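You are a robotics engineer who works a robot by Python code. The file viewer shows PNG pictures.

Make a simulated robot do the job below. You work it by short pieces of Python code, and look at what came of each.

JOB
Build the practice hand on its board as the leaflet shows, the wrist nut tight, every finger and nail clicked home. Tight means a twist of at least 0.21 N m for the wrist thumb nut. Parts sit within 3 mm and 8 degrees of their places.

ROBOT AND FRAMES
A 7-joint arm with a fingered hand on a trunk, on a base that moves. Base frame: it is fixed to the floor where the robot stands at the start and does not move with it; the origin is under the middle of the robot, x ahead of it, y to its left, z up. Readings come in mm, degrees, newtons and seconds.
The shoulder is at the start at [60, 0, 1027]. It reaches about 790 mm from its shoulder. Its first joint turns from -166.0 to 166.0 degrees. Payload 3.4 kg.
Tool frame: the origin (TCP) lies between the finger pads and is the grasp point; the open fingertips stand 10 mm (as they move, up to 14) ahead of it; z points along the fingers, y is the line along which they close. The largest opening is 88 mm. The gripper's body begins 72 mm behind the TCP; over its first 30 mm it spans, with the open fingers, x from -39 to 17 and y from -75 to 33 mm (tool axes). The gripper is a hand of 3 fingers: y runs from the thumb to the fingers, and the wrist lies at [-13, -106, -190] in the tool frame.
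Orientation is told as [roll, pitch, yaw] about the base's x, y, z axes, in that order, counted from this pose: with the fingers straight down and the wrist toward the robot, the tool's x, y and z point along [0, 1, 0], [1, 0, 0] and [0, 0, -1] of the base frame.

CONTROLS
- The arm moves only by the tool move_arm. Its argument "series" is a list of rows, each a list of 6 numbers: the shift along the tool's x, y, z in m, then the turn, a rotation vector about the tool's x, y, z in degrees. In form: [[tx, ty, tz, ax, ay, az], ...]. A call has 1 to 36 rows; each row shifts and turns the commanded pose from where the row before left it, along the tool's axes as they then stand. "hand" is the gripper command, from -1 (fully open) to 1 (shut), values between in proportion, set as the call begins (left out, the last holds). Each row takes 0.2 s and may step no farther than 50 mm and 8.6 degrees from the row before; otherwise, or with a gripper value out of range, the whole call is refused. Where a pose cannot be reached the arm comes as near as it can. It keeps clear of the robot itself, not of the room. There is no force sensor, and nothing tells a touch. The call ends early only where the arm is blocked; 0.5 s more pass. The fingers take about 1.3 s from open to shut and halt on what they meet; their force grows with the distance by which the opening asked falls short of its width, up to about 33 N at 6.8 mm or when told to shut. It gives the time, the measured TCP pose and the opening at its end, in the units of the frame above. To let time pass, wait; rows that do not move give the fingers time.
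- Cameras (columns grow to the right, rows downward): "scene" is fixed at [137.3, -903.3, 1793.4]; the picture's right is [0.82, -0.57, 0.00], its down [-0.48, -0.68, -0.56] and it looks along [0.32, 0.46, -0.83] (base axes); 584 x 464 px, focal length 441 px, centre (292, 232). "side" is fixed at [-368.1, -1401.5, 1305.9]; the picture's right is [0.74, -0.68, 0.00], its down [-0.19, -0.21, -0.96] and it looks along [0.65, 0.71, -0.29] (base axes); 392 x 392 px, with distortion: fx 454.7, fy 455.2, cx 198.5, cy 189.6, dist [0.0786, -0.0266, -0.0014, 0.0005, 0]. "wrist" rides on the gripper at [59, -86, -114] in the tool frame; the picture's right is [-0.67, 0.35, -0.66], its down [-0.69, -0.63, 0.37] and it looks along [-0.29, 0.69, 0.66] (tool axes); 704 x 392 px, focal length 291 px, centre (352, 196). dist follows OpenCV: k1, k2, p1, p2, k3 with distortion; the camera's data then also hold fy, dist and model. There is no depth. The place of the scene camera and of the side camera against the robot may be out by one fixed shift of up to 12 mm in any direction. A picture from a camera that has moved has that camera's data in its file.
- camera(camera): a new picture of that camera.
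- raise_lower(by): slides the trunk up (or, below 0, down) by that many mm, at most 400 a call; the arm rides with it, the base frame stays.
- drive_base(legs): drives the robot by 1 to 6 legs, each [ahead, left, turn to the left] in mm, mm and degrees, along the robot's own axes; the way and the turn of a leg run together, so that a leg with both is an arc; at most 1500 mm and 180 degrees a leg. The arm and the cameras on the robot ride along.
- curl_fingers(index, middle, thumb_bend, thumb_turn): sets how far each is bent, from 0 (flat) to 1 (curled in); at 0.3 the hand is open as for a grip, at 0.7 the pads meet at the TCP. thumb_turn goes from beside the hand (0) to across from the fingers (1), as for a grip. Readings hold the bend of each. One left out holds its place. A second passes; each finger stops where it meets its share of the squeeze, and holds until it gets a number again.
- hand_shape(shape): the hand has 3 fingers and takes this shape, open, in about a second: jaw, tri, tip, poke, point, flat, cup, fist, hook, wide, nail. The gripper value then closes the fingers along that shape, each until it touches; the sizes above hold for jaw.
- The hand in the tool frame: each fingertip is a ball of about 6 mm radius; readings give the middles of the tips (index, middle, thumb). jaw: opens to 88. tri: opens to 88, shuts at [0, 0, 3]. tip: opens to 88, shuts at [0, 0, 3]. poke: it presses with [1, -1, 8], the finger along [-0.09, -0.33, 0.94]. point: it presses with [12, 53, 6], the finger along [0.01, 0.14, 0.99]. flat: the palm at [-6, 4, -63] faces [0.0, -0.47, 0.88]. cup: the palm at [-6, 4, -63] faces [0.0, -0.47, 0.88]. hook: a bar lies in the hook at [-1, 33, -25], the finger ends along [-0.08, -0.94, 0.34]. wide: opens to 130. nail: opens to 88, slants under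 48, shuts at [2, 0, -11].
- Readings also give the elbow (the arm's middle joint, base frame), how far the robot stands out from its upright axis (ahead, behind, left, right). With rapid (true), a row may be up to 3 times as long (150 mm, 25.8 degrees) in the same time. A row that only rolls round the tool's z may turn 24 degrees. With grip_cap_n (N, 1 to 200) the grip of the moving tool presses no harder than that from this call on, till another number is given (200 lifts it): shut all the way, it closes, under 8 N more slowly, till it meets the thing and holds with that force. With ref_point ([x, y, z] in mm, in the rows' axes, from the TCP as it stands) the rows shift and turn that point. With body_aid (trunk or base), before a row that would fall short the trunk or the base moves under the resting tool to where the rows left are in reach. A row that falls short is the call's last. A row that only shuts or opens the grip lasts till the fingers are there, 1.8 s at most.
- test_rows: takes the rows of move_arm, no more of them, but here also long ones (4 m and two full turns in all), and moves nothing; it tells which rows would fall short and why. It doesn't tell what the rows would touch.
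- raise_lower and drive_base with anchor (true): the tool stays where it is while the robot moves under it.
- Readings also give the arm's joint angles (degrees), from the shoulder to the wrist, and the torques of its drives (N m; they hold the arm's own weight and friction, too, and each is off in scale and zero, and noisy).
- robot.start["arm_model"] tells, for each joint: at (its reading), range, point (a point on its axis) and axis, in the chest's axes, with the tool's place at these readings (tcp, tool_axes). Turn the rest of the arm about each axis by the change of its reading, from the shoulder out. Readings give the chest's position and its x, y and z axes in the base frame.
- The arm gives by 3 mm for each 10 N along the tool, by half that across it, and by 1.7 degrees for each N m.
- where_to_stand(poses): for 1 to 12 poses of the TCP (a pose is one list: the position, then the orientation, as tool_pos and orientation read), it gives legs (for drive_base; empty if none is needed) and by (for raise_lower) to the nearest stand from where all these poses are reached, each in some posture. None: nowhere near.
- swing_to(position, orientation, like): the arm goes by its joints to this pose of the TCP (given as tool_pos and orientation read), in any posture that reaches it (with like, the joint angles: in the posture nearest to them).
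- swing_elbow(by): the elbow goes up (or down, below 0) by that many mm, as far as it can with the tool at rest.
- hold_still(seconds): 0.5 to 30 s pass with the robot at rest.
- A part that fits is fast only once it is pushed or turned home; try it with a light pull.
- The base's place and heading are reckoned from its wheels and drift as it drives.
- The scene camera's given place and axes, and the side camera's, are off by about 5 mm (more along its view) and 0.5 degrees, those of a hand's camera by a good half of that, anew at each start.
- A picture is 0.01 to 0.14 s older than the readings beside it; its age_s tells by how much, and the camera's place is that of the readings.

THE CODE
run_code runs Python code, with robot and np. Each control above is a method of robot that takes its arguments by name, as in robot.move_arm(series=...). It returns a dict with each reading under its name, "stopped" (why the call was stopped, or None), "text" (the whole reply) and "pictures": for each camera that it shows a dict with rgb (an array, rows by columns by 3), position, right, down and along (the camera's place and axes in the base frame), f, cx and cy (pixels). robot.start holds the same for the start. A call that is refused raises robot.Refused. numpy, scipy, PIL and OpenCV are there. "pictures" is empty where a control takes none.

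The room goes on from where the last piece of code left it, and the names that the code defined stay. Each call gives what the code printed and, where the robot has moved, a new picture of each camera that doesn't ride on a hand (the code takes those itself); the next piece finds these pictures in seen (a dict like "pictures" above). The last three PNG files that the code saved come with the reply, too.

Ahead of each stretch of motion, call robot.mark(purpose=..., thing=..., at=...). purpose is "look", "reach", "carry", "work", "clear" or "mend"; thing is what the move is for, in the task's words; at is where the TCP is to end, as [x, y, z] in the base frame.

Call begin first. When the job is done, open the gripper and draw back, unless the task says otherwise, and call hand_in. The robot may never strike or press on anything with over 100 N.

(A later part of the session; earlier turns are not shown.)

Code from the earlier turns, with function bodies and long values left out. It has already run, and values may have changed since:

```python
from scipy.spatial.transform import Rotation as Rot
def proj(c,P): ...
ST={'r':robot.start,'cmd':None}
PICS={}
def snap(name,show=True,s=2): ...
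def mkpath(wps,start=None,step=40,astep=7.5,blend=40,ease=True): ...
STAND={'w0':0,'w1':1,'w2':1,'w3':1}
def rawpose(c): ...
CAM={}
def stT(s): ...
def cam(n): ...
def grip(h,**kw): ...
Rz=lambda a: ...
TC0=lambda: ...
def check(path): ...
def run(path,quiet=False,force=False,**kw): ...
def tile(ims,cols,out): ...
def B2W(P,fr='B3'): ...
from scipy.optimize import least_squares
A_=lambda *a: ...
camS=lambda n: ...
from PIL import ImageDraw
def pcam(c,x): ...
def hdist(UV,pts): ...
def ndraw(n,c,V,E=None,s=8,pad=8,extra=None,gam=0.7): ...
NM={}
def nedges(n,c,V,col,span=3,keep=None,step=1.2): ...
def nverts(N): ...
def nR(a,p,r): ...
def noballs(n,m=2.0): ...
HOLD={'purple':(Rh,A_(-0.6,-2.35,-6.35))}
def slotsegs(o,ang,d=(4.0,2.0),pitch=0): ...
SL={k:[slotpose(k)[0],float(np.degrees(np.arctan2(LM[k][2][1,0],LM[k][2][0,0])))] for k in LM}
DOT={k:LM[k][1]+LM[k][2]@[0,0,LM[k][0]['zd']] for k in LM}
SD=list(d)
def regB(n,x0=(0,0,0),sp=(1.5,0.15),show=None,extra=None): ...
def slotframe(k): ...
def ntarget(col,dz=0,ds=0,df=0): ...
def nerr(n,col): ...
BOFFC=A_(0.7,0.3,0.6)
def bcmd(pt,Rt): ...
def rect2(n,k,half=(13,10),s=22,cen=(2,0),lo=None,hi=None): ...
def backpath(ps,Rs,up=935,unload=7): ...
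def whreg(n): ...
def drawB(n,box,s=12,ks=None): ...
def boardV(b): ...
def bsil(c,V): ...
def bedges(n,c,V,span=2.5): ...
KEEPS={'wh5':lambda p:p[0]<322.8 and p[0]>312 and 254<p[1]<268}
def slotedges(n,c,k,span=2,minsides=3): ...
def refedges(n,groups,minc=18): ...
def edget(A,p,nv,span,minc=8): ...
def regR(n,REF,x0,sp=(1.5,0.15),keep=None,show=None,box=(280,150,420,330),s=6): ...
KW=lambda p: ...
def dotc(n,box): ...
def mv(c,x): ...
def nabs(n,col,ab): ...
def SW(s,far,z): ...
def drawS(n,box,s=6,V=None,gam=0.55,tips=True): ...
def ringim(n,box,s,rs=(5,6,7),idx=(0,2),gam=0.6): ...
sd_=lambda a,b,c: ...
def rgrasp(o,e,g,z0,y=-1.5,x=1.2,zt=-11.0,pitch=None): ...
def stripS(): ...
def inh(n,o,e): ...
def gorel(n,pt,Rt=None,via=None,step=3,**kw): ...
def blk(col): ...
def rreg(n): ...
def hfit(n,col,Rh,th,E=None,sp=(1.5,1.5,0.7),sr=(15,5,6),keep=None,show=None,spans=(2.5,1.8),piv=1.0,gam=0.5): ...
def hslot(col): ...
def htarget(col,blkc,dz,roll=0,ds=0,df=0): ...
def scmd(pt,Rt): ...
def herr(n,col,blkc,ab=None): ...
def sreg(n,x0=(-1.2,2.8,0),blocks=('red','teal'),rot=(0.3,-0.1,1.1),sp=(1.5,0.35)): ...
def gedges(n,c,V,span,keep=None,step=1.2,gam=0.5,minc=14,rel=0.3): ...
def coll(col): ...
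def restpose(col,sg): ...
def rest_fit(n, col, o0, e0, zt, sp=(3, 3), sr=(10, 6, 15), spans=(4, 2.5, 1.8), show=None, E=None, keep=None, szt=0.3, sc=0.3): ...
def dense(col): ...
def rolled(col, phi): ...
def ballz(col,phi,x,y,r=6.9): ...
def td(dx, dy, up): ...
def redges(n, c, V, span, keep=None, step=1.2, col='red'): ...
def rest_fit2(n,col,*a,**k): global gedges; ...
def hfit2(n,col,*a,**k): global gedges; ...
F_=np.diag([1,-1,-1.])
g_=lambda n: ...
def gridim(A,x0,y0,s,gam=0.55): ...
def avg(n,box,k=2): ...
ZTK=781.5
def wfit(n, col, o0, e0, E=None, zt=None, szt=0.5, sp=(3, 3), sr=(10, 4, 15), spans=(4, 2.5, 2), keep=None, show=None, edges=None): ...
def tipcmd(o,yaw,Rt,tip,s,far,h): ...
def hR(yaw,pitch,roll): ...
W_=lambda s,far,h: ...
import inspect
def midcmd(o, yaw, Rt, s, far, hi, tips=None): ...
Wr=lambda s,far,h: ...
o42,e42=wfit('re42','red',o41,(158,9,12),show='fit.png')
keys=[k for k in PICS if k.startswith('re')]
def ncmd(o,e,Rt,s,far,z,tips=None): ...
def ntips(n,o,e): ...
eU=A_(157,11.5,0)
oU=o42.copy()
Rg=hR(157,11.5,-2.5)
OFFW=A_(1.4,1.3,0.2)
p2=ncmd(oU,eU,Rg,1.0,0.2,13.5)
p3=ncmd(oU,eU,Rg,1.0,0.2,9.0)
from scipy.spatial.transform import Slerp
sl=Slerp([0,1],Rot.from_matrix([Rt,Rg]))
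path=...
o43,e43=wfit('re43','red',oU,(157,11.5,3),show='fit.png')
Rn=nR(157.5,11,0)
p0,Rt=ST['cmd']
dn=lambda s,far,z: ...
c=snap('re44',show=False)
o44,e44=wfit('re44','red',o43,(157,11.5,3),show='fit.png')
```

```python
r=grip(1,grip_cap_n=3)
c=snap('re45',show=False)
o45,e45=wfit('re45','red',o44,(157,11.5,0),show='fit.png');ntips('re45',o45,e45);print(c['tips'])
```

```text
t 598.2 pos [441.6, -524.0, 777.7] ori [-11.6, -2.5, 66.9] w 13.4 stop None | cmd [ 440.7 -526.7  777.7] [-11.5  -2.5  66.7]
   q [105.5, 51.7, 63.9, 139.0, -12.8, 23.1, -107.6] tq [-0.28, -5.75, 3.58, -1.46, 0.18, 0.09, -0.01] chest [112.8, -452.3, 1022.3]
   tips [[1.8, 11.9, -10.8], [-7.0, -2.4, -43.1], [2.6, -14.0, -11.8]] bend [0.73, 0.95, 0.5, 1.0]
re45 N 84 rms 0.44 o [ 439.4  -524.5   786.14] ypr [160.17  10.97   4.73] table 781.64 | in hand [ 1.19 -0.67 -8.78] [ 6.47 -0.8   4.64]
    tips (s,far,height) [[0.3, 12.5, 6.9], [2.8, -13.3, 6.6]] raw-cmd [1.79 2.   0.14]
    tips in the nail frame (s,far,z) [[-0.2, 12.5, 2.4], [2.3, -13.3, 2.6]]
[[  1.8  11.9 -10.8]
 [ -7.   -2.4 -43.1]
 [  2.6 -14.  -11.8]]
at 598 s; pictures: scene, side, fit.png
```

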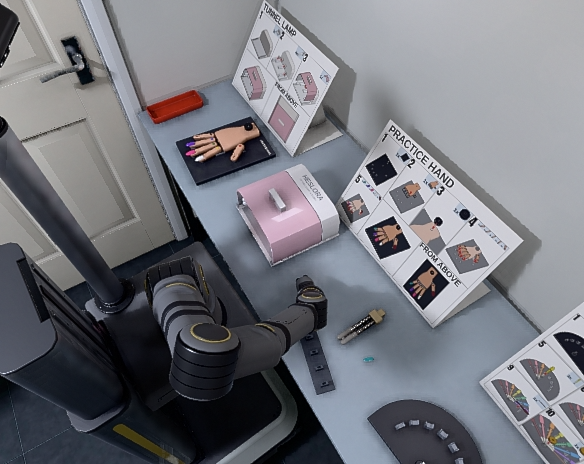

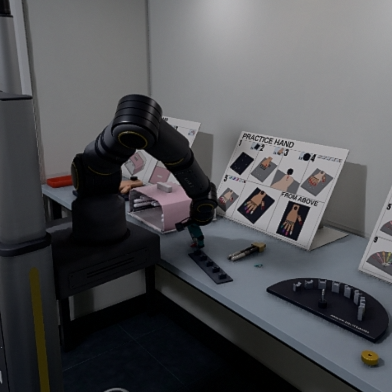

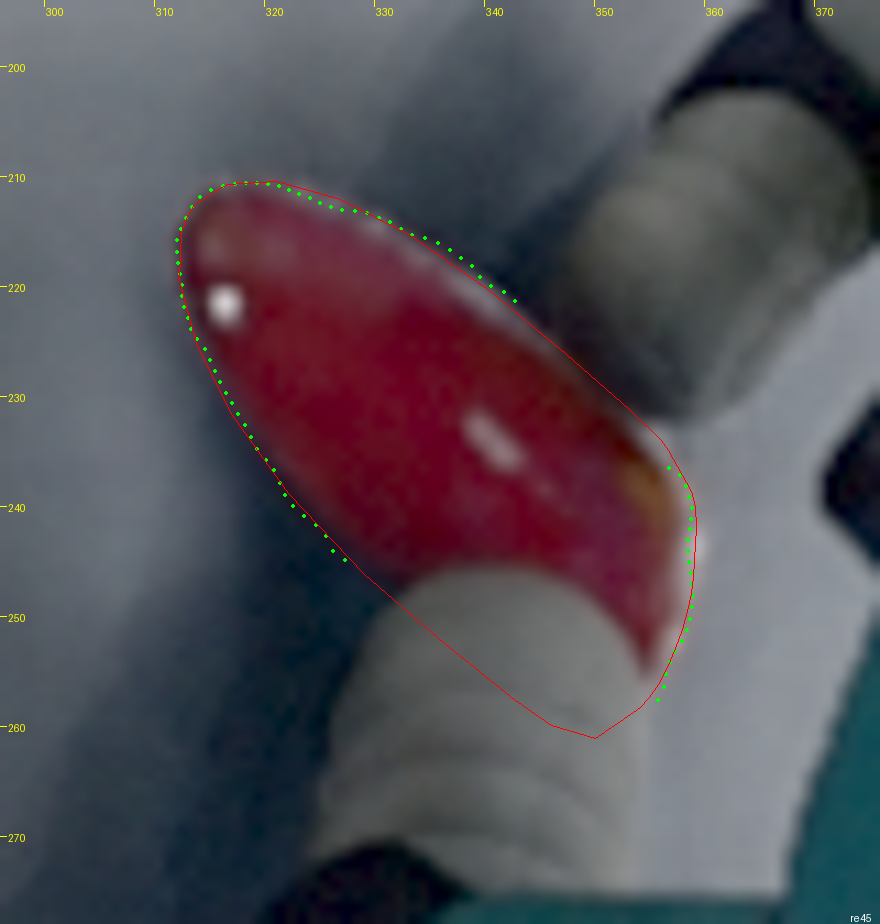

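```python
p0,Rt=ST['cmd']
robot.mark(purpose='carry',thing='red nail',at=(p0+A_(0,0,14)).round(1).tolist())
run([(p0+A_(0,0,z),Rt) for z in (1.5,4,8,14)])
c=snap('re46',show=False);print(c['tips'])
p,R=rawpose(PICS['re45']);th0=(o45-p)@R;Rh0=R.T@nR(*e45)
Rh,th=hfit2('re46','red',Rh0,th0,show='fit.png')
print(SL,DOT,HOLD)
```

```text
t 599.4 pos [442.5, -525.3, 791.9] ori [-11.5, -2.5, 66.9] w 11.6 stop None | cmd [ 440.7 -526.7  791.7] [-11.5  -2.5  66.7]
   q [107.9, 50.0, 67.4, 139.6, -11.4, 25.0, -106.8] tq [-0.11, -6.01, 3.74, -1.96, 0.25, 0.16, 0.03] chest [112.8, -452.3, 1022.3]
[[  3.1  10.7  -9.9]
 [ -7.2  -3.5 -43.7]
 [  2.1 -13.7 -12. ]]
re46 N 95 rms 0.38 origin [ 2.81 -2.46 -8.55] rpy [ 7.21 -1.6   4.78] sd [0.4  0.65 0.68 0.87 0.93 1.33]
{'y': [array([435.9,  29.5, 818.3]), np.float64(-174.79612516149697)], 'g': [array([424. ,  62.9, 818.4]), np.float64(175.26096558075716)], 'r': [array([521.4, -20.3, 818.7]), -142.7], 'b': [array([437.3,  95.9, 817.8]), np.float64(163.49576655305836)], 'k': [array([463.6, 119.1, 817.8]), np.float64(152.9893044958181)]} {'y': array([493.3,  35.3, 823. ]), 'g': array([491.3,  57.1, 823. ]), 'r': array([556.1,   6.2, 822.8]), 'b': array([496.6,  78.5, 822.6]), 'k': array([502.6,  99. , 822.6])} {'purple': (array([[ 1., -0.,  0.],
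       [-0., -1.,  0.],
       [ 0., -0., -1.]]), array([-0.6, -2.4, -6.3])), 'pink': (array([[ 1. , -0.1,  0. ],
       [-0.1, -1. ,  0. ],
       [ 0. , -0. , -1. ]]), array([-0.2, -2.5, -6.7])), 'white': (array([[ 1.,  0.,  0.],
       [ 0., -1.,  0.],
       [ 0., -0., -1.]]), array([-0.7, -3.5, -7.3])), 'red': (array([[ 1. , -0.1, -0.1],
       [-0.1, -0.6, -0.8],
       [-0. ,  0.8, -0.6]]), array([  2.6,  -0.3, -10.1]))}
at 599 s; pictures: scene, side, fit.png
```

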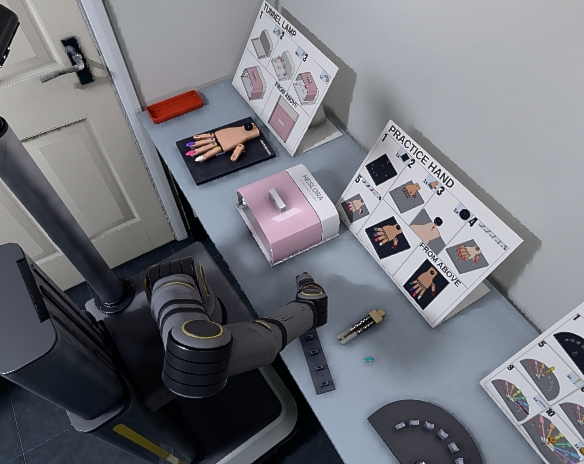

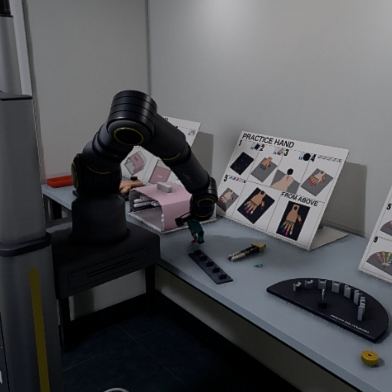

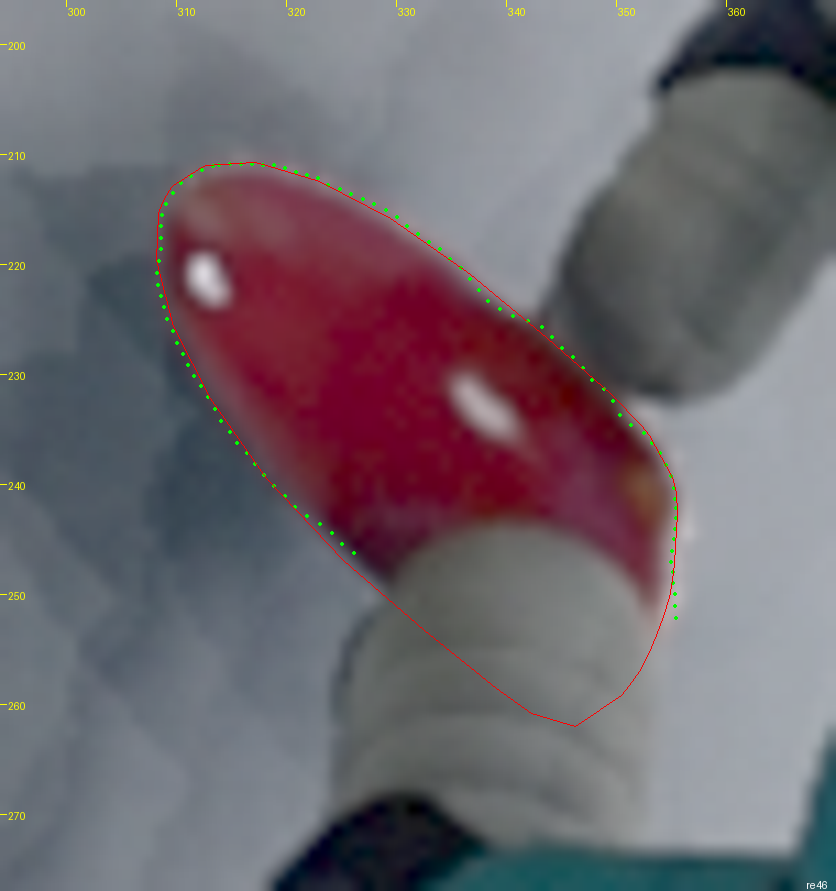

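```python
HOLD['red']=(Rh,th)
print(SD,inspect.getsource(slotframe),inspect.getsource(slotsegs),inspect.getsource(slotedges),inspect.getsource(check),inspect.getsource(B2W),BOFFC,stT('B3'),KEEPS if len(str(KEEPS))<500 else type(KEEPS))
cands=[]
for n in PICS:
    if n in CAM and STAND.get(n)=='B3':
        c=cam(n);u=proj(c,SL['r'][0]);d=np.linalg.norm(c['position']-SL['r'][0])
        if 20<u[0]<684 and 20<u[1]<372: cands.append((round(d),n,u.round().tolist(),((c['position']-SL['r'][0])@Rz(SL['r'][1])).round().tolist()))
for x in sorted(cands)[:40]: print(x)
```

```text
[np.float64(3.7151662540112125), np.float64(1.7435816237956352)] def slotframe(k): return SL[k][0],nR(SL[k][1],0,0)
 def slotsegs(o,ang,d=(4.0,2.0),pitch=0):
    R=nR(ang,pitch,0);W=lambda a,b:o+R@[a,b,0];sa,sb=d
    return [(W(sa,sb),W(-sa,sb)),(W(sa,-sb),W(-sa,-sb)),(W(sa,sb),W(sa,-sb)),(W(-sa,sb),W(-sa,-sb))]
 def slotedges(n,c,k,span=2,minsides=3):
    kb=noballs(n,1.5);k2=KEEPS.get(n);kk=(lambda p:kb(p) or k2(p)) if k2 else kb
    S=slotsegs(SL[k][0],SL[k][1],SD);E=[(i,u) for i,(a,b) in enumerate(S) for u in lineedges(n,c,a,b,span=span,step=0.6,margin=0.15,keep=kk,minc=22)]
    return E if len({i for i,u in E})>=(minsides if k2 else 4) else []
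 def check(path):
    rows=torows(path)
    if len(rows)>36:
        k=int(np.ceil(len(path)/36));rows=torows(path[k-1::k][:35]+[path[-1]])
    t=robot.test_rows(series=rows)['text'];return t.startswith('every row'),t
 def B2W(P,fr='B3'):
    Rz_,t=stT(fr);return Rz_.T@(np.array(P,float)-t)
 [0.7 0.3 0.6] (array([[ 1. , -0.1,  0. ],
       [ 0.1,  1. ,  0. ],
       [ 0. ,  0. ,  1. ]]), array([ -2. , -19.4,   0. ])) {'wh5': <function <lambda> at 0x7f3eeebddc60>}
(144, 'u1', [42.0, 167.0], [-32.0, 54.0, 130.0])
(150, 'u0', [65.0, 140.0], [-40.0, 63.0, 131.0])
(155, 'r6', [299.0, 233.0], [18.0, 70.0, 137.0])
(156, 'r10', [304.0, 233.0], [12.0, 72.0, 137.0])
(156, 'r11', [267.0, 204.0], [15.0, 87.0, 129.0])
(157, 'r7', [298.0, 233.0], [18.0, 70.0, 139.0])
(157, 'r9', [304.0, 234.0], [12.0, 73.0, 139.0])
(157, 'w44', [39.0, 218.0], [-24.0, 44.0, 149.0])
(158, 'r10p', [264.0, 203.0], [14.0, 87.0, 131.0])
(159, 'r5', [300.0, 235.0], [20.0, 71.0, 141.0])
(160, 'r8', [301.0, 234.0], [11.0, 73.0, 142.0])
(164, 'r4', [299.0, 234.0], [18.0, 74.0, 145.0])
at 599 s; pictures: none, as the robot has not moved
```

```python
ims=[]
for n in ['u1','u0','w44','r11','r10p','r6']:
    c=cam(n);u=proj(c,SL['r'][0]).round().astype(int);x0=max(0,u[0]-45);box=(x0,u[1]-45,x0+100,u[1]+45)
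    im=drawB(n,box,s=5,ks=['r']);ImageDraw.Draw(im).text((4,4),n,fill=(255,255,0));ims.append(im)
tile(ims,3,'t.png')
print([k for k in PICS if k.startswith('wh') or k.startswith('pk') or k.startswith('pu')])
print(cam('u1')['tp'])
```

```text
['pu0', 'pu1', 'pu2', 'pu3', 'pu4', 'pu5', 'pu6', 'pu7', 'pu8', 'pu9', 'pu10', 'pu11', 'pu12', 'pu13', 'pu14', 'pu15', 'pu16', 'pu17', 'pu18', 'pu19', 'pu20', 'pu21', 'pu22', 'pu23', 'pu24', 'pk0', 'pk1', 'pk2', 'pk3', 'pk4', 'pk5', 'pk6', 'pk7', 'pk8', 'pk9', 'pk10', 'pk11', 'pk12', 'pk13', 'pk14', 'pk15', 'pk16', 'wh0', 'wh1', 'wh2', 'wh3', 'wh4', 'wh5', 'wh6', 'wh7', 'wh8', 'wh9', 'wh10', 'wh11', 'wh12', 'wh13', 'wh14', 'wh15', 'wh16', 'wh17', 'wh18', 'wh19', 'wh20', 'wh21', 'wh22', 'wh23', 'wh24', 'wh25']
[610.1  55.1 832.6]
at 599 s; pictures: t.png
```

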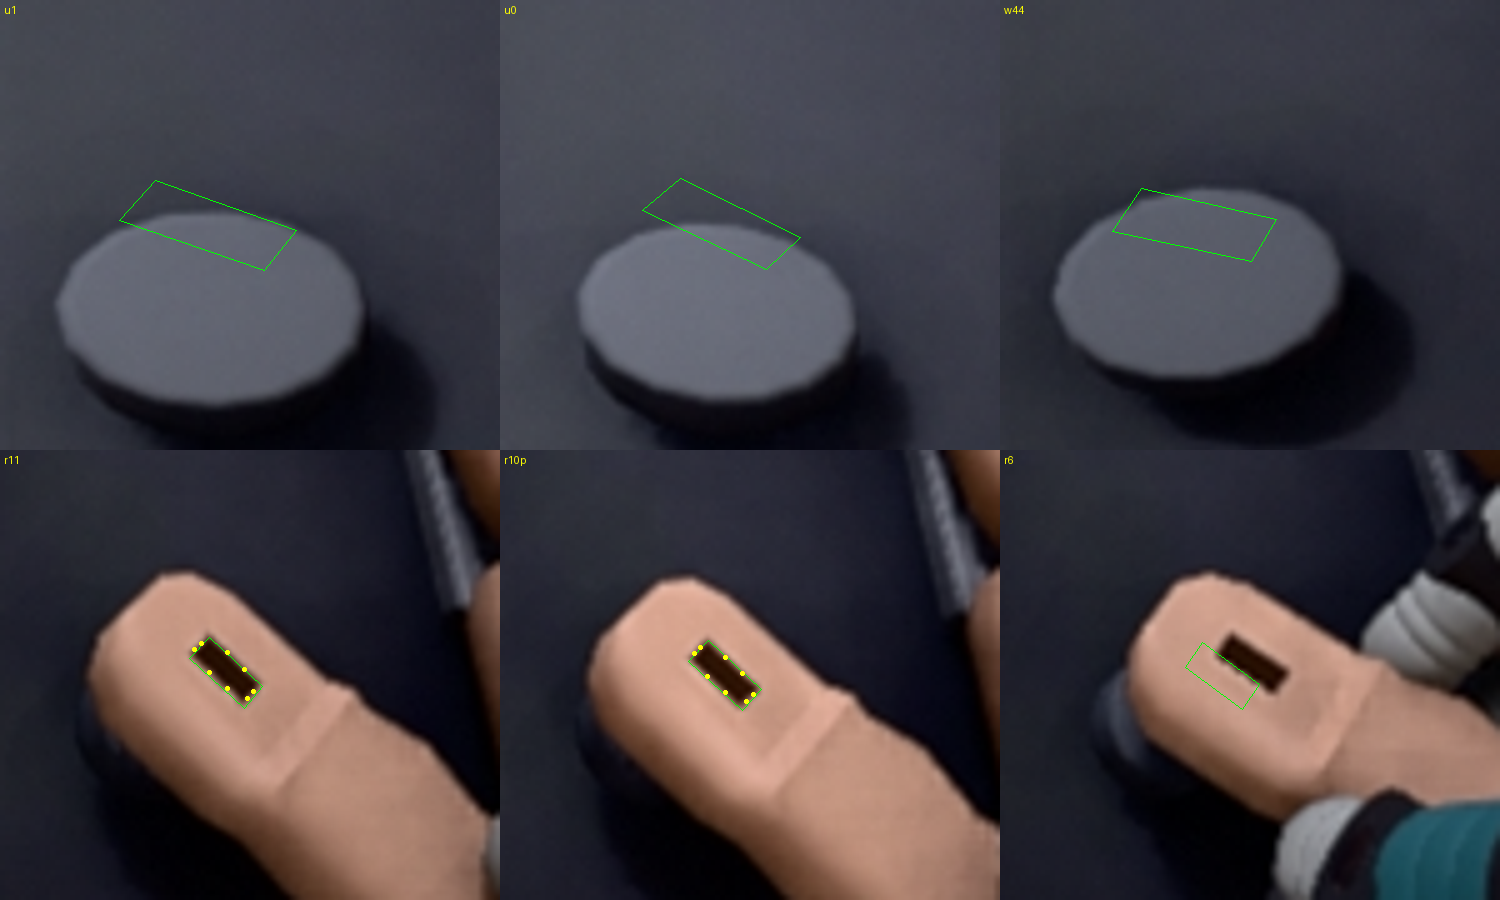

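```python
pt,Rt_=ntarget('red',19,-0.3,0.3);pw,Rw=bcmd(pt,Rt_)
print(pw,Rot.from_matrix(Rw@F_.T).as_euler('ZYX',degrees=True))
p,R=ST['cmd'];sl=Slerp([0,1],Rot.from_matrix([R,Rw]));Rs=lambda t:sl(t).as_matrix()
path=mkpath([(p+[2,4,50],R),(A_(452,-480,925),Rs(0.15)),(A_(475,-330,941),Rs(0.5)),(A_(505,-165,935),Rs(0.85)),(pw+[-2,-30,48],Rw),(pw+[0,0,10],Rw),(pw,Rw)],step=42,blend=40)
print(len(path));print(check(path))
for q,R in path: print(q.round(0),Rot.from_matrix(R@F_.T).as_euler('ZYX',degrees=True).round(0))
```

```text
[524.2 -24.6 830.2] [-150.8    1.    -7.3]
18
(True, 'every row is in reach\nfingertips at the last pose, as now bent (base frame): [[515.0, -16.0, 842.0], [532.0, -27.0, 874.0], [528.0, -36.0, 841.0]]')
[ 441. -526.  802.] [156.  11.  -3.]
[ 443. -521.  832.] [157.  11.  -3.]
[ 446. -508.  869.] [159.  11.  -3.]
[ 450. -489.  903.] [162.  10.  -3.]
[ 455. -460.  924.] [167.   9.  -3.]
[ 461. -422.  931.] [171.   8.  -3.]
[ 467. -383.  935.] [176.   7.  -3.]
[ 473. -343.  939.] [-179.    6.   -4.]
[ 480. -303.  940.] [-174.    5.   -4.]
[ 487. -263.  939.] [-170.    4.   -4.]
[ 494. -223.  937.] [-165.    3.   -5.]
[ 501. -184.  934.] [-161.    3.   -6.]
[ 508. -146.  924.] [-158.    2.   -6.]
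[ 513. -110.  907.] [-155.    2.   -7.]
[519. -75. 888.] [-152.    1.   -7.]
[523. -45. 863.] [-151.    1.   -7.]
[524. -28. 840.] [-151.    1.   -7.]
[524. -25. 830.] [-151.    1.   -7.]
at 599 s; pictures: scene, side
```

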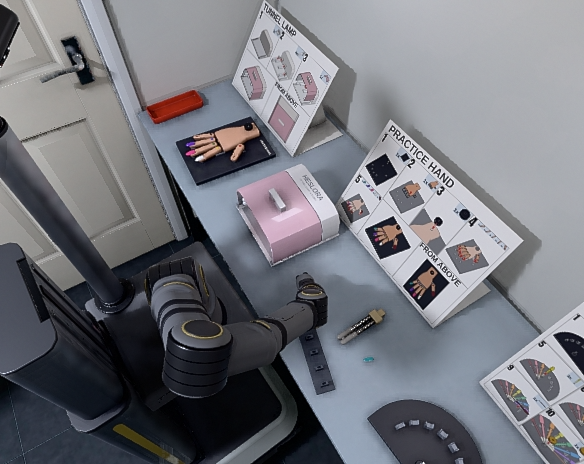

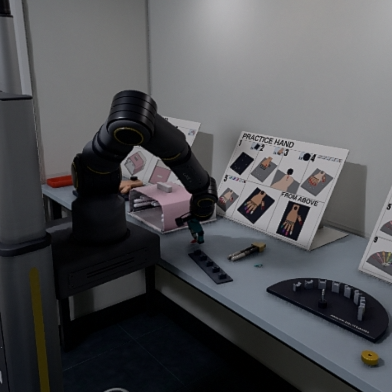

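```python
robot.mark(purpose='carry',thing='red nail',at=bcmd(*ntarget('red',1))[0].round(1).tolist())
run(path)
c=snap('rd0',s=2);print(c['tips'])
Rh1,th1=hfit2('rd0','red',*HOLD['red'],show='fit.png')
```

```text
t 604.2 pos [522.8, -23.3, 831.9] ori [-1.1, -7.4, 119.5] w 11.5 stop None | cmd [524.2 -24.6 830.2] [ -1.   -7.3 119.3]
   q [-10.9, 70.9, 53.7, 60.8, -6.6, 54.9, -83.3] tq [-0.01, -12.83, 4.45, -3.17, 0.43, 0.08, 0.01] chest [115.2, -451.0, 1022.8]
[[  2.6  10.8 -11. ]
 [ -7.2  -3.5 -43.7]
 [  2.1 -13.7 -12. ]]
rd0 N 97 rms 0.48 origin [ 3.28 -2.35 -8.78] rpy [ 2.07 -3.44  4.93] sd [0.38 0.6  0.62 0.91 0.83 1.2 ]
at 604 s; pictures: scene, side, rd0.png, fit.png
```

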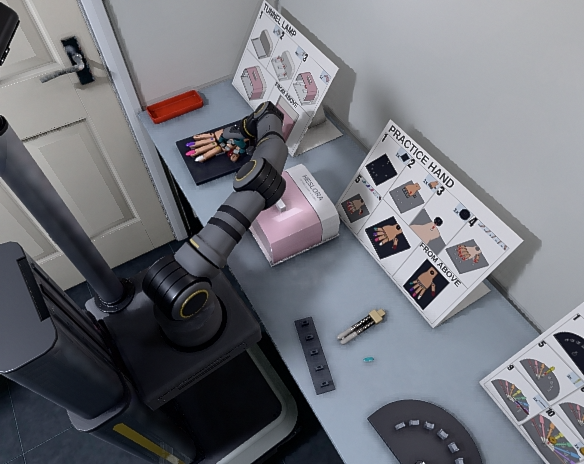

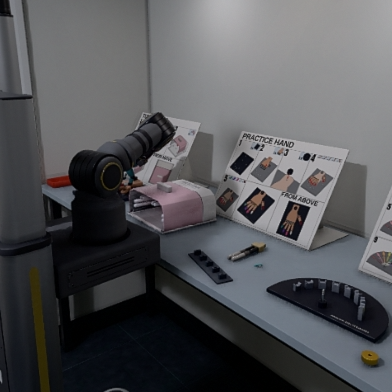

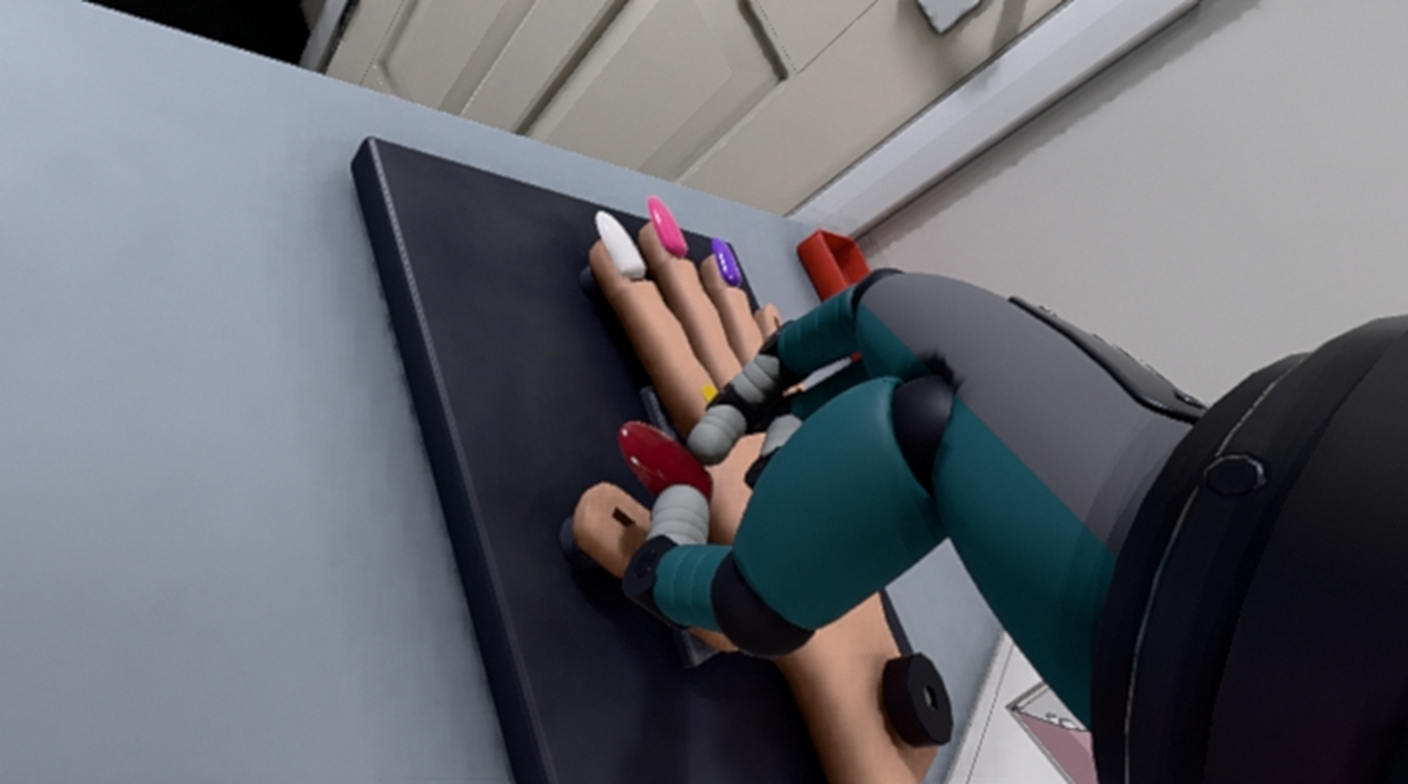

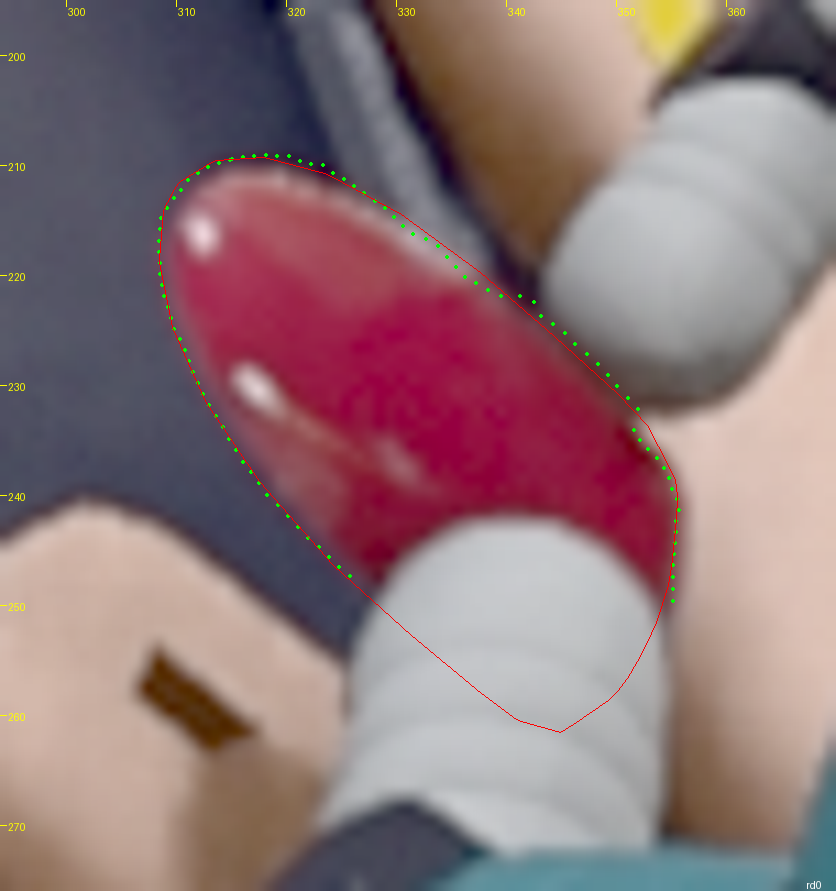

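```python
from scipy.spatial import ConvexHull
def pen(col,Rh,th,T):
    V=nverts(NM[col][0]);V=V.reshape(-1,3)
    H=ConvexHull(V);F=V[H.simplices];w=np.random.RandomState(0).dirichlet([1,1,1],40);P=np.einsum('kj,fjx->fkx',w,F).reshape(-1,3);P=np.r_[P,V]
    Tn=(T-th)@Rh;return Tn,[6-np.linalg.norm(P-t,axis=1).min() for t in Tn]
for col,pre in [('purple','pu'),('pink','pk'),('white','wh')]:
    for k in [k for k in PICS if k.startswith(pre)]:
        T=PICS[k]['tips'][[0,2]]
        if 15<np.linalg.norm(T[0]-T[1])<24 and STAND.get(k)=='B3':
            Tn,pp=pen(col,*HOLD[col],T);print(k,PICS[k]['width'],T.tolist(),Tn.round(1).tolist(),np.round(pp,2))
for n,(a,b) in [('re45',(Rh0,th0)),('re46',(Rh,th)),('rd0',(Rh1,th1))]:
    Tn,pp=pen('red',a,b,PICS[n]['tips'][[0,2]]);print(n,Tn.round(1).tolist(),np.round(pp,2))
```

```text
pu8 5.0 [[3.0, 7.1, -10.0], [2.2, -12.2, -12.1]] [[3.3, -9.5, 3.8], [2.8, 9.9, 5.7]] [ 1.4 -0.1]
pu9 5.0 [[3.0, 7.1, -10.0], [2.2, -12.2, -12.1]] [[3.3, -9.5, 3.8], [2.8, 9.9, 5.7]] [ 1.4 -0.1]
pu10 5.0 [[3.0, 7.1, -10.0], [2.2, -12.2, -12.1]] [[3.3, -9.5, 3.8], [2.8, 9.9, 5.7]] [ 1.4 -0.1]
pu11 5.0 [[3.0, 7.1, -10.0], [2.2, -12.2, -12.1]] [[3.3, -9.5, 3.8], [2.8, 9.9, 5.7]] [ 1.4 -0.1]
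pu12 5.0 [[3.0, 7.1, -10.0], [2.2, -12.2, -12.1]] [[3.3, -9.5, 3.8], [2.8, 9.9, 5.7]] [ 1.4 -0.1]
pu13 5.0 [[3.0, 7.1, -10.0], [2.2, -12.2, -12.1]] [[3.3, -9.5, 3.8], [2.8, 9.9, 5.7]] [ 1.4 -0.1]
pu14 5.5 [[3.0, 7.1, -10.0], [2.2, -12.2, -12.1]] [[3.3, -9.5, 3.8], [2.8, 9.9, 5.7]] [ 1.4 -0.1]
pu15 6.7 [[3.3, 6.0, -10.7], [2.2, -12.2, -12.1]] [[3.6, -8.4, 4.5], [2.8, 9.9, 5.7]] [ 1.7 -0.1]
pu16 4.7 [[2.4, 7.1, -9.7], [2.2, -12.2, -12.1]] [[2.7, -9.5, 3.5], [2.8, 9.9, 5.7]] [ 1.6 -0.1]
pu17 4.3 [[2.4, 7.1, -9.7], [1.5, -12.0, -10.6]] [[2.7, -9.5, 3.5], [2.2, 9.6, 4.2]] [1.6 1. ]
pu18 4.4 [[2.4, 7.1, -9.7], [1.5, -12.0, -10.6]] [[2.7, -9.5, 3.5], [2.2, 9.6, 4.2]] [1.6 1. ]
pu20 3.2 [[2.8, 7.6, -10.8], [1.9, -8.3, -11.5]] [[3.1, -10.0, 4.6], [2.5, 6.0, 5.2]] [0.5 2.7]
pu21 4.7 [[3.2, 8.1, -9.6], [1.9, -8.3, -11.5]] [[3.5, -10.5, 3.4], [2.5, 6.0, 5.2]] [0.8 2.7]
pu22 4.7 [[3.2, 8.1, -9.6], [1.5, -6.7, -11.8]] [[3.5, -10.5, 3.4], [2.0, 4.4, 5.5]] [0.8 3.2]
pu23 3.7 [[3.2, 8.1, -9.6], [1.8, -7.8, -12.6]] [[3.5, -10.5, 3.4], [2.3, 5.5, 6.3]] [0.8 2. ]
pu24 4.0 [[3.2, 8.1, -9.6], [1.8, -7.8, -12.6]] [[3.5, -10.5, 3.4], [2.3, 5.5, 6.3]] [0.8 2. ]
pk15 4.0 [[2.8, 8.4, -10.0], [1.9, -6.4, -12.7]] [[1.5, -11.1, 3.5], [2.4, 3.7, 6.1]] [1.4 4.3]
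pk16 4.0 [[2.8, 8.4, -10.0], [1.9, -6.4, -12.7]] [[1.5, -11.1, 3.5], [2.4, 3.7, 6.1]] [1.4 4.3]
wh5 5.6 [[2.6, 6.7, -9.6], [3.5, -10.9, -11.5]] [[3.6, -9.9, 2.8], [3.8, 7.8, 3.9]] [2.2 3.2]
wh6 5.6 [[2.6, 6.7, -9.6], [3.5, -10.9, -11.5]] [[3.6, -9.9, 2.8], [3.8, 7.8, 3.9]] [2.2 3.2]
wh7 5.6 [[2.6, 6.7, -9.6], [3.5, -10.9, -11.5]] [[3.6, -9.9, 2.8], [3.8, 7.8, 3.9]] [2.2 3.2]
wh8 5.6 [[2.6, 6.7, -9.6], [3.5, -10.9, -11.5]] [[3.6, -9.9, 2.8], [3.8, 7.8, 3.9]] [2.2 3.2]
wh9 5.7 [[2.6, 6.7, -9.6], [3.5, -10.9, -11.5]] [[3.6, -9.9, 2.8], [3.8, 7.8, 3.9]] [2.2 3.2]
wh10 5.7 [[2.6, 6.7, -9.6], [1.8, -12.8, -11.8]] [[3.6, -9.9, 2.8], [2.1, 9.6, 4.1]] [2.2 1.8]
wh11 5.5 [[2.6, 6.7, -9.6], [1.8, -12.8, -11.8]] [[3.6, -9.9, 2.8], [2.1, 9.6, 4.1]] [2.2 1.8]
wh12 5.4 [[2.6, 6.7, -9.6], [1.8, -12.8, -11.8]] [[3.6, -9.9, 2.8], [2.1, 9.6, 4.1]] [2.2 1.8]
wh13 5.7 [[3.3, 6.1, -10.0], [1.8, -12.8, -11.8]] [[4.3, -9.3, 3.2], [2.1, 9.6, 4.1]] [2.5 1.8]
wh16 2.1 [[2.8, 8.1, -10.3], [1.8, -8.7, -10.8]] [[3.8, -11.3, 3.5], [2.2, 5.5, 3.3]] [0.7 5.3]
wh17 3.3 [[2.8, 8.1, -10.3], [2.1, -7.9, -13.0]] [[3.8, -11.3, 3.5], [2.5, 4.8, 5.5]] [0.7 3.7]
wh18 3.3 [[2.8, 8.1, -10.3], [2.5, -9.1, -10.7]] [[3.8, -11.3, 3.5], [2.9, 5.9, 3.2]] [0.7 5.1]
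wh23 2.7 [[2.8, 7.3, -9.9], [2.4, -8.0, -12.1]] [[3.8, -10.5, 3.1], [2.8, 4.9, 4.6]] [1.6 4.5]
re45 [[-0.4, -12.3, 3.4], [2.5, 13.4, 1.5]] [1.5 1.1]
re46 [[-0.8, -12.9, 3.0], [0.3, 11.6, 2.0]] [1.2 2.7]
rd0 [[-1.7, -12.9, 2.8], [-0.0, 11.5, 2.8]] [1.2 2.4]
at 604 s; pictures: none, as the robot has not moved
```

```python
def stack(n,k=5):
    A=np.mean([PICS[n]['rgb'].astype(float)]+[snap('tmp',show=False)['rgb'].astype(float) for i in range(k)],0);PICS[n]['rgb']=A.round().astype(np.uint8);CAM.pop(n,None)
stack('rd0')
def hfit3(n,col,Rh,th,E=None,sr=(8,5,6),show=None,keep=None,spans=(2.5,1.8),sg=0.3,edge=None,sc=0.3):
    c=dict(TC0());V0=nverts(NM[col][0]);x=np.zeros(7);kh=noballs(n,1.0);kp=lambda p:kh(p) and (keep is None or keep(p));T=PICS[n]['tips'][[0,2]]
    def un(x): return th+x[:3],Rh@Rot.from_rotvec(np.radians(x[3:6])).as_matrix()
    for span in ([None] if E is not None else spans):
        o,R=un(x)
        if span: E=(edge or (lambda *a,**k:nedges(a[0],a[1],a[2],col,a[3],**k)))(n,c,V0@R.T+o,span,keep=kp)
        def res(x):
            o,R=un(x);Tn=(T-o)@R
            return np.r_[(hdist(proj(c,V0@R.T+o),np.array(E,float))-x[6])/0.6,x[:3]/2.0,x[3:6]/np.array(sr),x[6]/sg,Tn[:,1].mean()/sc]
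        s=least_squares(res,x,loss='soft_l1',f_scale=1.5);x=s.x
    o,R=un(x);sd=np.sqrt(np.diag(np.linalg.inv(s.jac.T@s.jac)));Tn,pp=pen(col,R,o,T)
    with np.printoptions(precision=2,suppress=True): print(n,'N',len(E),'rms %.2f'%np.sqrt(np.mean((hdist(proj(c,V0@R.T+o),np.array(E,float))-x[6])**2)),'origin',o,'rpy',Rot.from_matrix(F_@R).as_euler('xyz',degrees=True),'grow %.2f'%x[6],'sd',sd,'tips',Tn.round(1).tolist(),np.round(pp,1),'tab end',o+R@[0,0,-4])
    if show: ndraw(n,c,V0@R.T+o,np.array(E),11,pad=14,gam=0.8).save(show)
    return R,o
a=hfit3('rd0','red',Rh1,th1,show='fit.png')
b=hfit3('rd0','red',Rh1,th1,edge=redges)
a2=hfit3('re46','red',Rh1,th1);b2=hfit3('re46','red',Rh1,th1,edge=redges)
c=regB('rd0')
drawB('rd0',(270,90,400,300),s=6).save('t.png')
HOLD['red']=a;nerr('rd0','red')
```

```text
rd0 N 74 rms 0.57 origin [ 2.29 -1.81 -8.32] rpy [ 5.82 -1.64  4.67] grow 0.06 sd [0.26 0.29 0.43 1.84 1.34 1.9  0.26] tips [[-0.6, -12.3, 4.0], [0.9, 12.2, 2.4]] [1.2 2. ] tab end [ 2.37 -2.23 -4.34]
rd0 N 82 rms 0.31 origin [ 2.66 -1.73 -7.63] rpy [ 2.76 -2.28  2.69] grow 0.20 sd [0.26 0.32 0.48 1.96 1.41 1.94 0.27] tips [[-0.5, -12.3, 4.0], [0.2, 12.2, 3.8]] [1.1 1.3] tab end [ 2.81 -1.93 -3.63]
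re46 N 65 rms 0.38 origin [ 2.85 -1.95 -8.33] rpy [ 8.61 -4.11  8.95] grow -0.14 sd [0.32 0.29 0.47 1.88 1.26 2.09 0.28] tips [[-1.6, -12.1, 3.6], [1.3, 12.1, 1.8]] [1.5 2.3] tab end [ 3.04 -2.58 -4.38]
re46 N 79 rms 0.35 origin [ 2.84 -1.94 -8.24] rpy [ 7.75 -2.72  7.06] grow 0.16 sd [0.29 0.29 0.44 1.8  1.27 1.95 0.27] tips [[-1.2, -12.2, 3.4], [0.9, 12.2, 2.1]] [1.5 2.2] tab end [ 2.96 -2.5  -4.28]
rd0 regB [-0.16 -0.14  1.11 -0.83  0.12 -0.04] sd [0.3  0.77 0.73] tp [521.37 -14.   833.21] slots {} dots {'y': [0.1, 0.1]} {'purple': 58, 'pink': 71, 'white': 61} med 0.17
rd0 tab root vs slot (s,far,up) [-1.22  2.44 22.55] rpy [-0.86 -0.56  0.05]
at 604 s; pictures: fit.png, t.png
```

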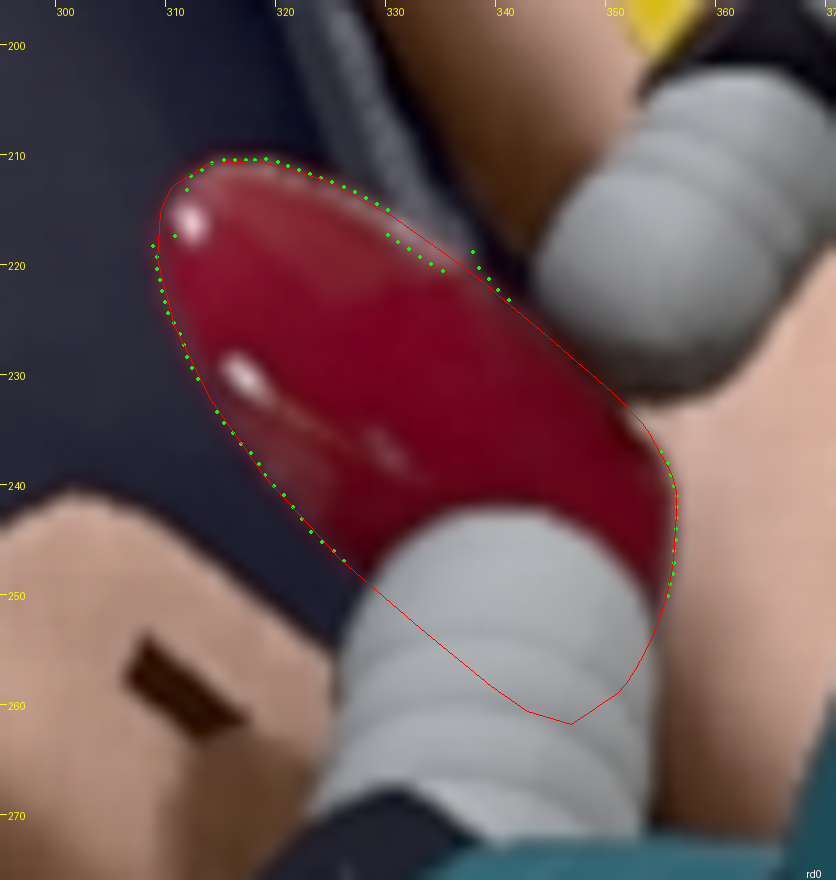

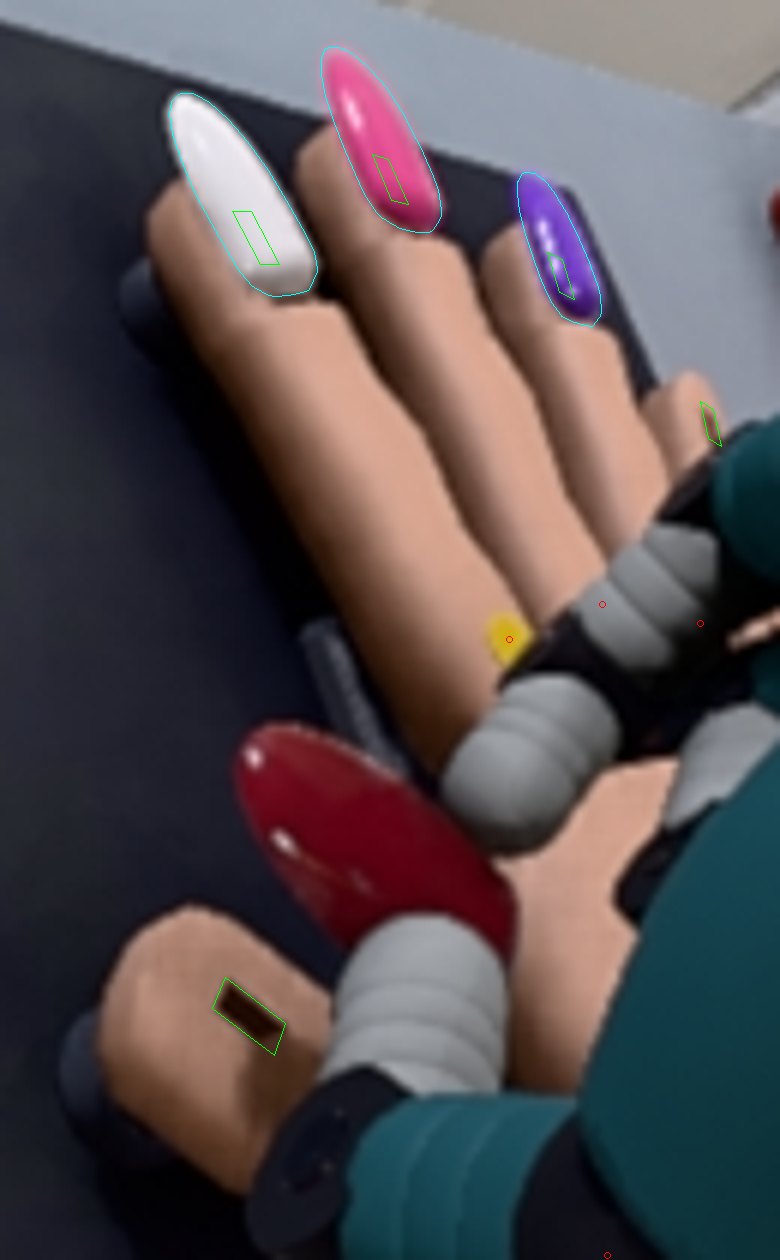

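```python
KEEPS['rd0']=lambda p:p[0]<320 and p[1]>248
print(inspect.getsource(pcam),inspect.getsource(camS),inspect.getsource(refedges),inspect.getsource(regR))
for sp in [(1.5,0.15),(1.5,0.4),(1.5,0.08)]:
    c=regB('rd0',sp=sp);nerr('rd0','red')
drawB('rd0',(280,232,335,285),s=16).save('t.png')
```

```text
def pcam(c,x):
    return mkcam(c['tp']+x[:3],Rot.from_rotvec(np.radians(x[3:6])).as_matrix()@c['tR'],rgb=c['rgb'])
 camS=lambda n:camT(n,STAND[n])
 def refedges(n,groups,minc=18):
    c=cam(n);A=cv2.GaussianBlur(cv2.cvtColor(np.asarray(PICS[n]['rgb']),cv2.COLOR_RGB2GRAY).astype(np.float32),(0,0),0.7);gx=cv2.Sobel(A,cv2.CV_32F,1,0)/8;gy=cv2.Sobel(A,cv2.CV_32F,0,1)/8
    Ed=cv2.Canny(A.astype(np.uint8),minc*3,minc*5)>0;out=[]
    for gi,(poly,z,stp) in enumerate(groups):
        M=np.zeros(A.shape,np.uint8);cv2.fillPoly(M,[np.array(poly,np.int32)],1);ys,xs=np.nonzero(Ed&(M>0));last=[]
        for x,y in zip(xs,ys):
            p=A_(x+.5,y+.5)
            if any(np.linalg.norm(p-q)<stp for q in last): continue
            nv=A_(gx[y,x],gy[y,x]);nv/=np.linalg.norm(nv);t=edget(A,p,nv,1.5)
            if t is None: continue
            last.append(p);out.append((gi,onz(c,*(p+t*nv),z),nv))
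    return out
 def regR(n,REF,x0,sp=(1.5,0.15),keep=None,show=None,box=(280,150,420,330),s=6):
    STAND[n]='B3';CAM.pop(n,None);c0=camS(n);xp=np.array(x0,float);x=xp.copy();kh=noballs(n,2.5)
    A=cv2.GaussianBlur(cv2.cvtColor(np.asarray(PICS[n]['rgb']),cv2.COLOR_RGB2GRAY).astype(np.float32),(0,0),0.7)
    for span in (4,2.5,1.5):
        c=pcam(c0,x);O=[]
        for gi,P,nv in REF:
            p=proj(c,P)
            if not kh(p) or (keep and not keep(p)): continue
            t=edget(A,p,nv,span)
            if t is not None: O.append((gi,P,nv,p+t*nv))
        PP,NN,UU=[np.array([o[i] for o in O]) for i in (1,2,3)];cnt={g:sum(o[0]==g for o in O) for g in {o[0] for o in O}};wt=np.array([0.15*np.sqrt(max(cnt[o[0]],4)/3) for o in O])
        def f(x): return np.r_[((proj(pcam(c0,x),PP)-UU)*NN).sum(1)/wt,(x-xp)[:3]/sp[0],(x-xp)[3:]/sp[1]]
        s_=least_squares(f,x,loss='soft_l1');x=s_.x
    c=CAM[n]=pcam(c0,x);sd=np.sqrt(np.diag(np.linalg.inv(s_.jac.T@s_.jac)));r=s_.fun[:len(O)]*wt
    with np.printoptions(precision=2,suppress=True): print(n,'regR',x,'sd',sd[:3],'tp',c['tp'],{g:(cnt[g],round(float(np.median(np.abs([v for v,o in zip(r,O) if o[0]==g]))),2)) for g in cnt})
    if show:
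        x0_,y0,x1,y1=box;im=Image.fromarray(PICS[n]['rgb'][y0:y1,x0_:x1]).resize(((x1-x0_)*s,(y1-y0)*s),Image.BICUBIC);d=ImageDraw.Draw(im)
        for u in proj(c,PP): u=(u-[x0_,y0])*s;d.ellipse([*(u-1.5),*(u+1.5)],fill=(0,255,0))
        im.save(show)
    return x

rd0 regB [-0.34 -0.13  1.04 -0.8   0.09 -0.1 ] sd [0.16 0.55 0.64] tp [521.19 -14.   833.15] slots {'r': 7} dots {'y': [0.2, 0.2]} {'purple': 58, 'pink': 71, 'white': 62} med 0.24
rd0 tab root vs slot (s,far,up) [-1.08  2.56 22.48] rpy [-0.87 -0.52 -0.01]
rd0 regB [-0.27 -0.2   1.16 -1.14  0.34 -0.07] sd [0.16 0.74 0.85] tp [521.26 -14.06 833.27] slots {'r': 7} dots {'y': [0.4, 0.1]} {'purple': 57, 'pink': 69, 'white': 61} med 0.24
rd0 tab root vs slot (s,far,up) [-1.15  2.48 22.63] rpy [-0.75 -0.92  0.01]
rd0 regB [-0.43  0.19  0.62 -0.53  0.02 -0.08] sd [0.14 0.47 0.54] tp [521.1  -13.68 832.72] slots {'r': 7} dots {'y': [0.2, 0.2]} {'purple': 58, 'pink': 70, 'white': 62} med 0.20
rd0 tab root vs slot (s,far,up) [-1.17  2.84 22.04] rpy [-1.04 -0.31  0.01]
at 604 s; pictures: t.png
```

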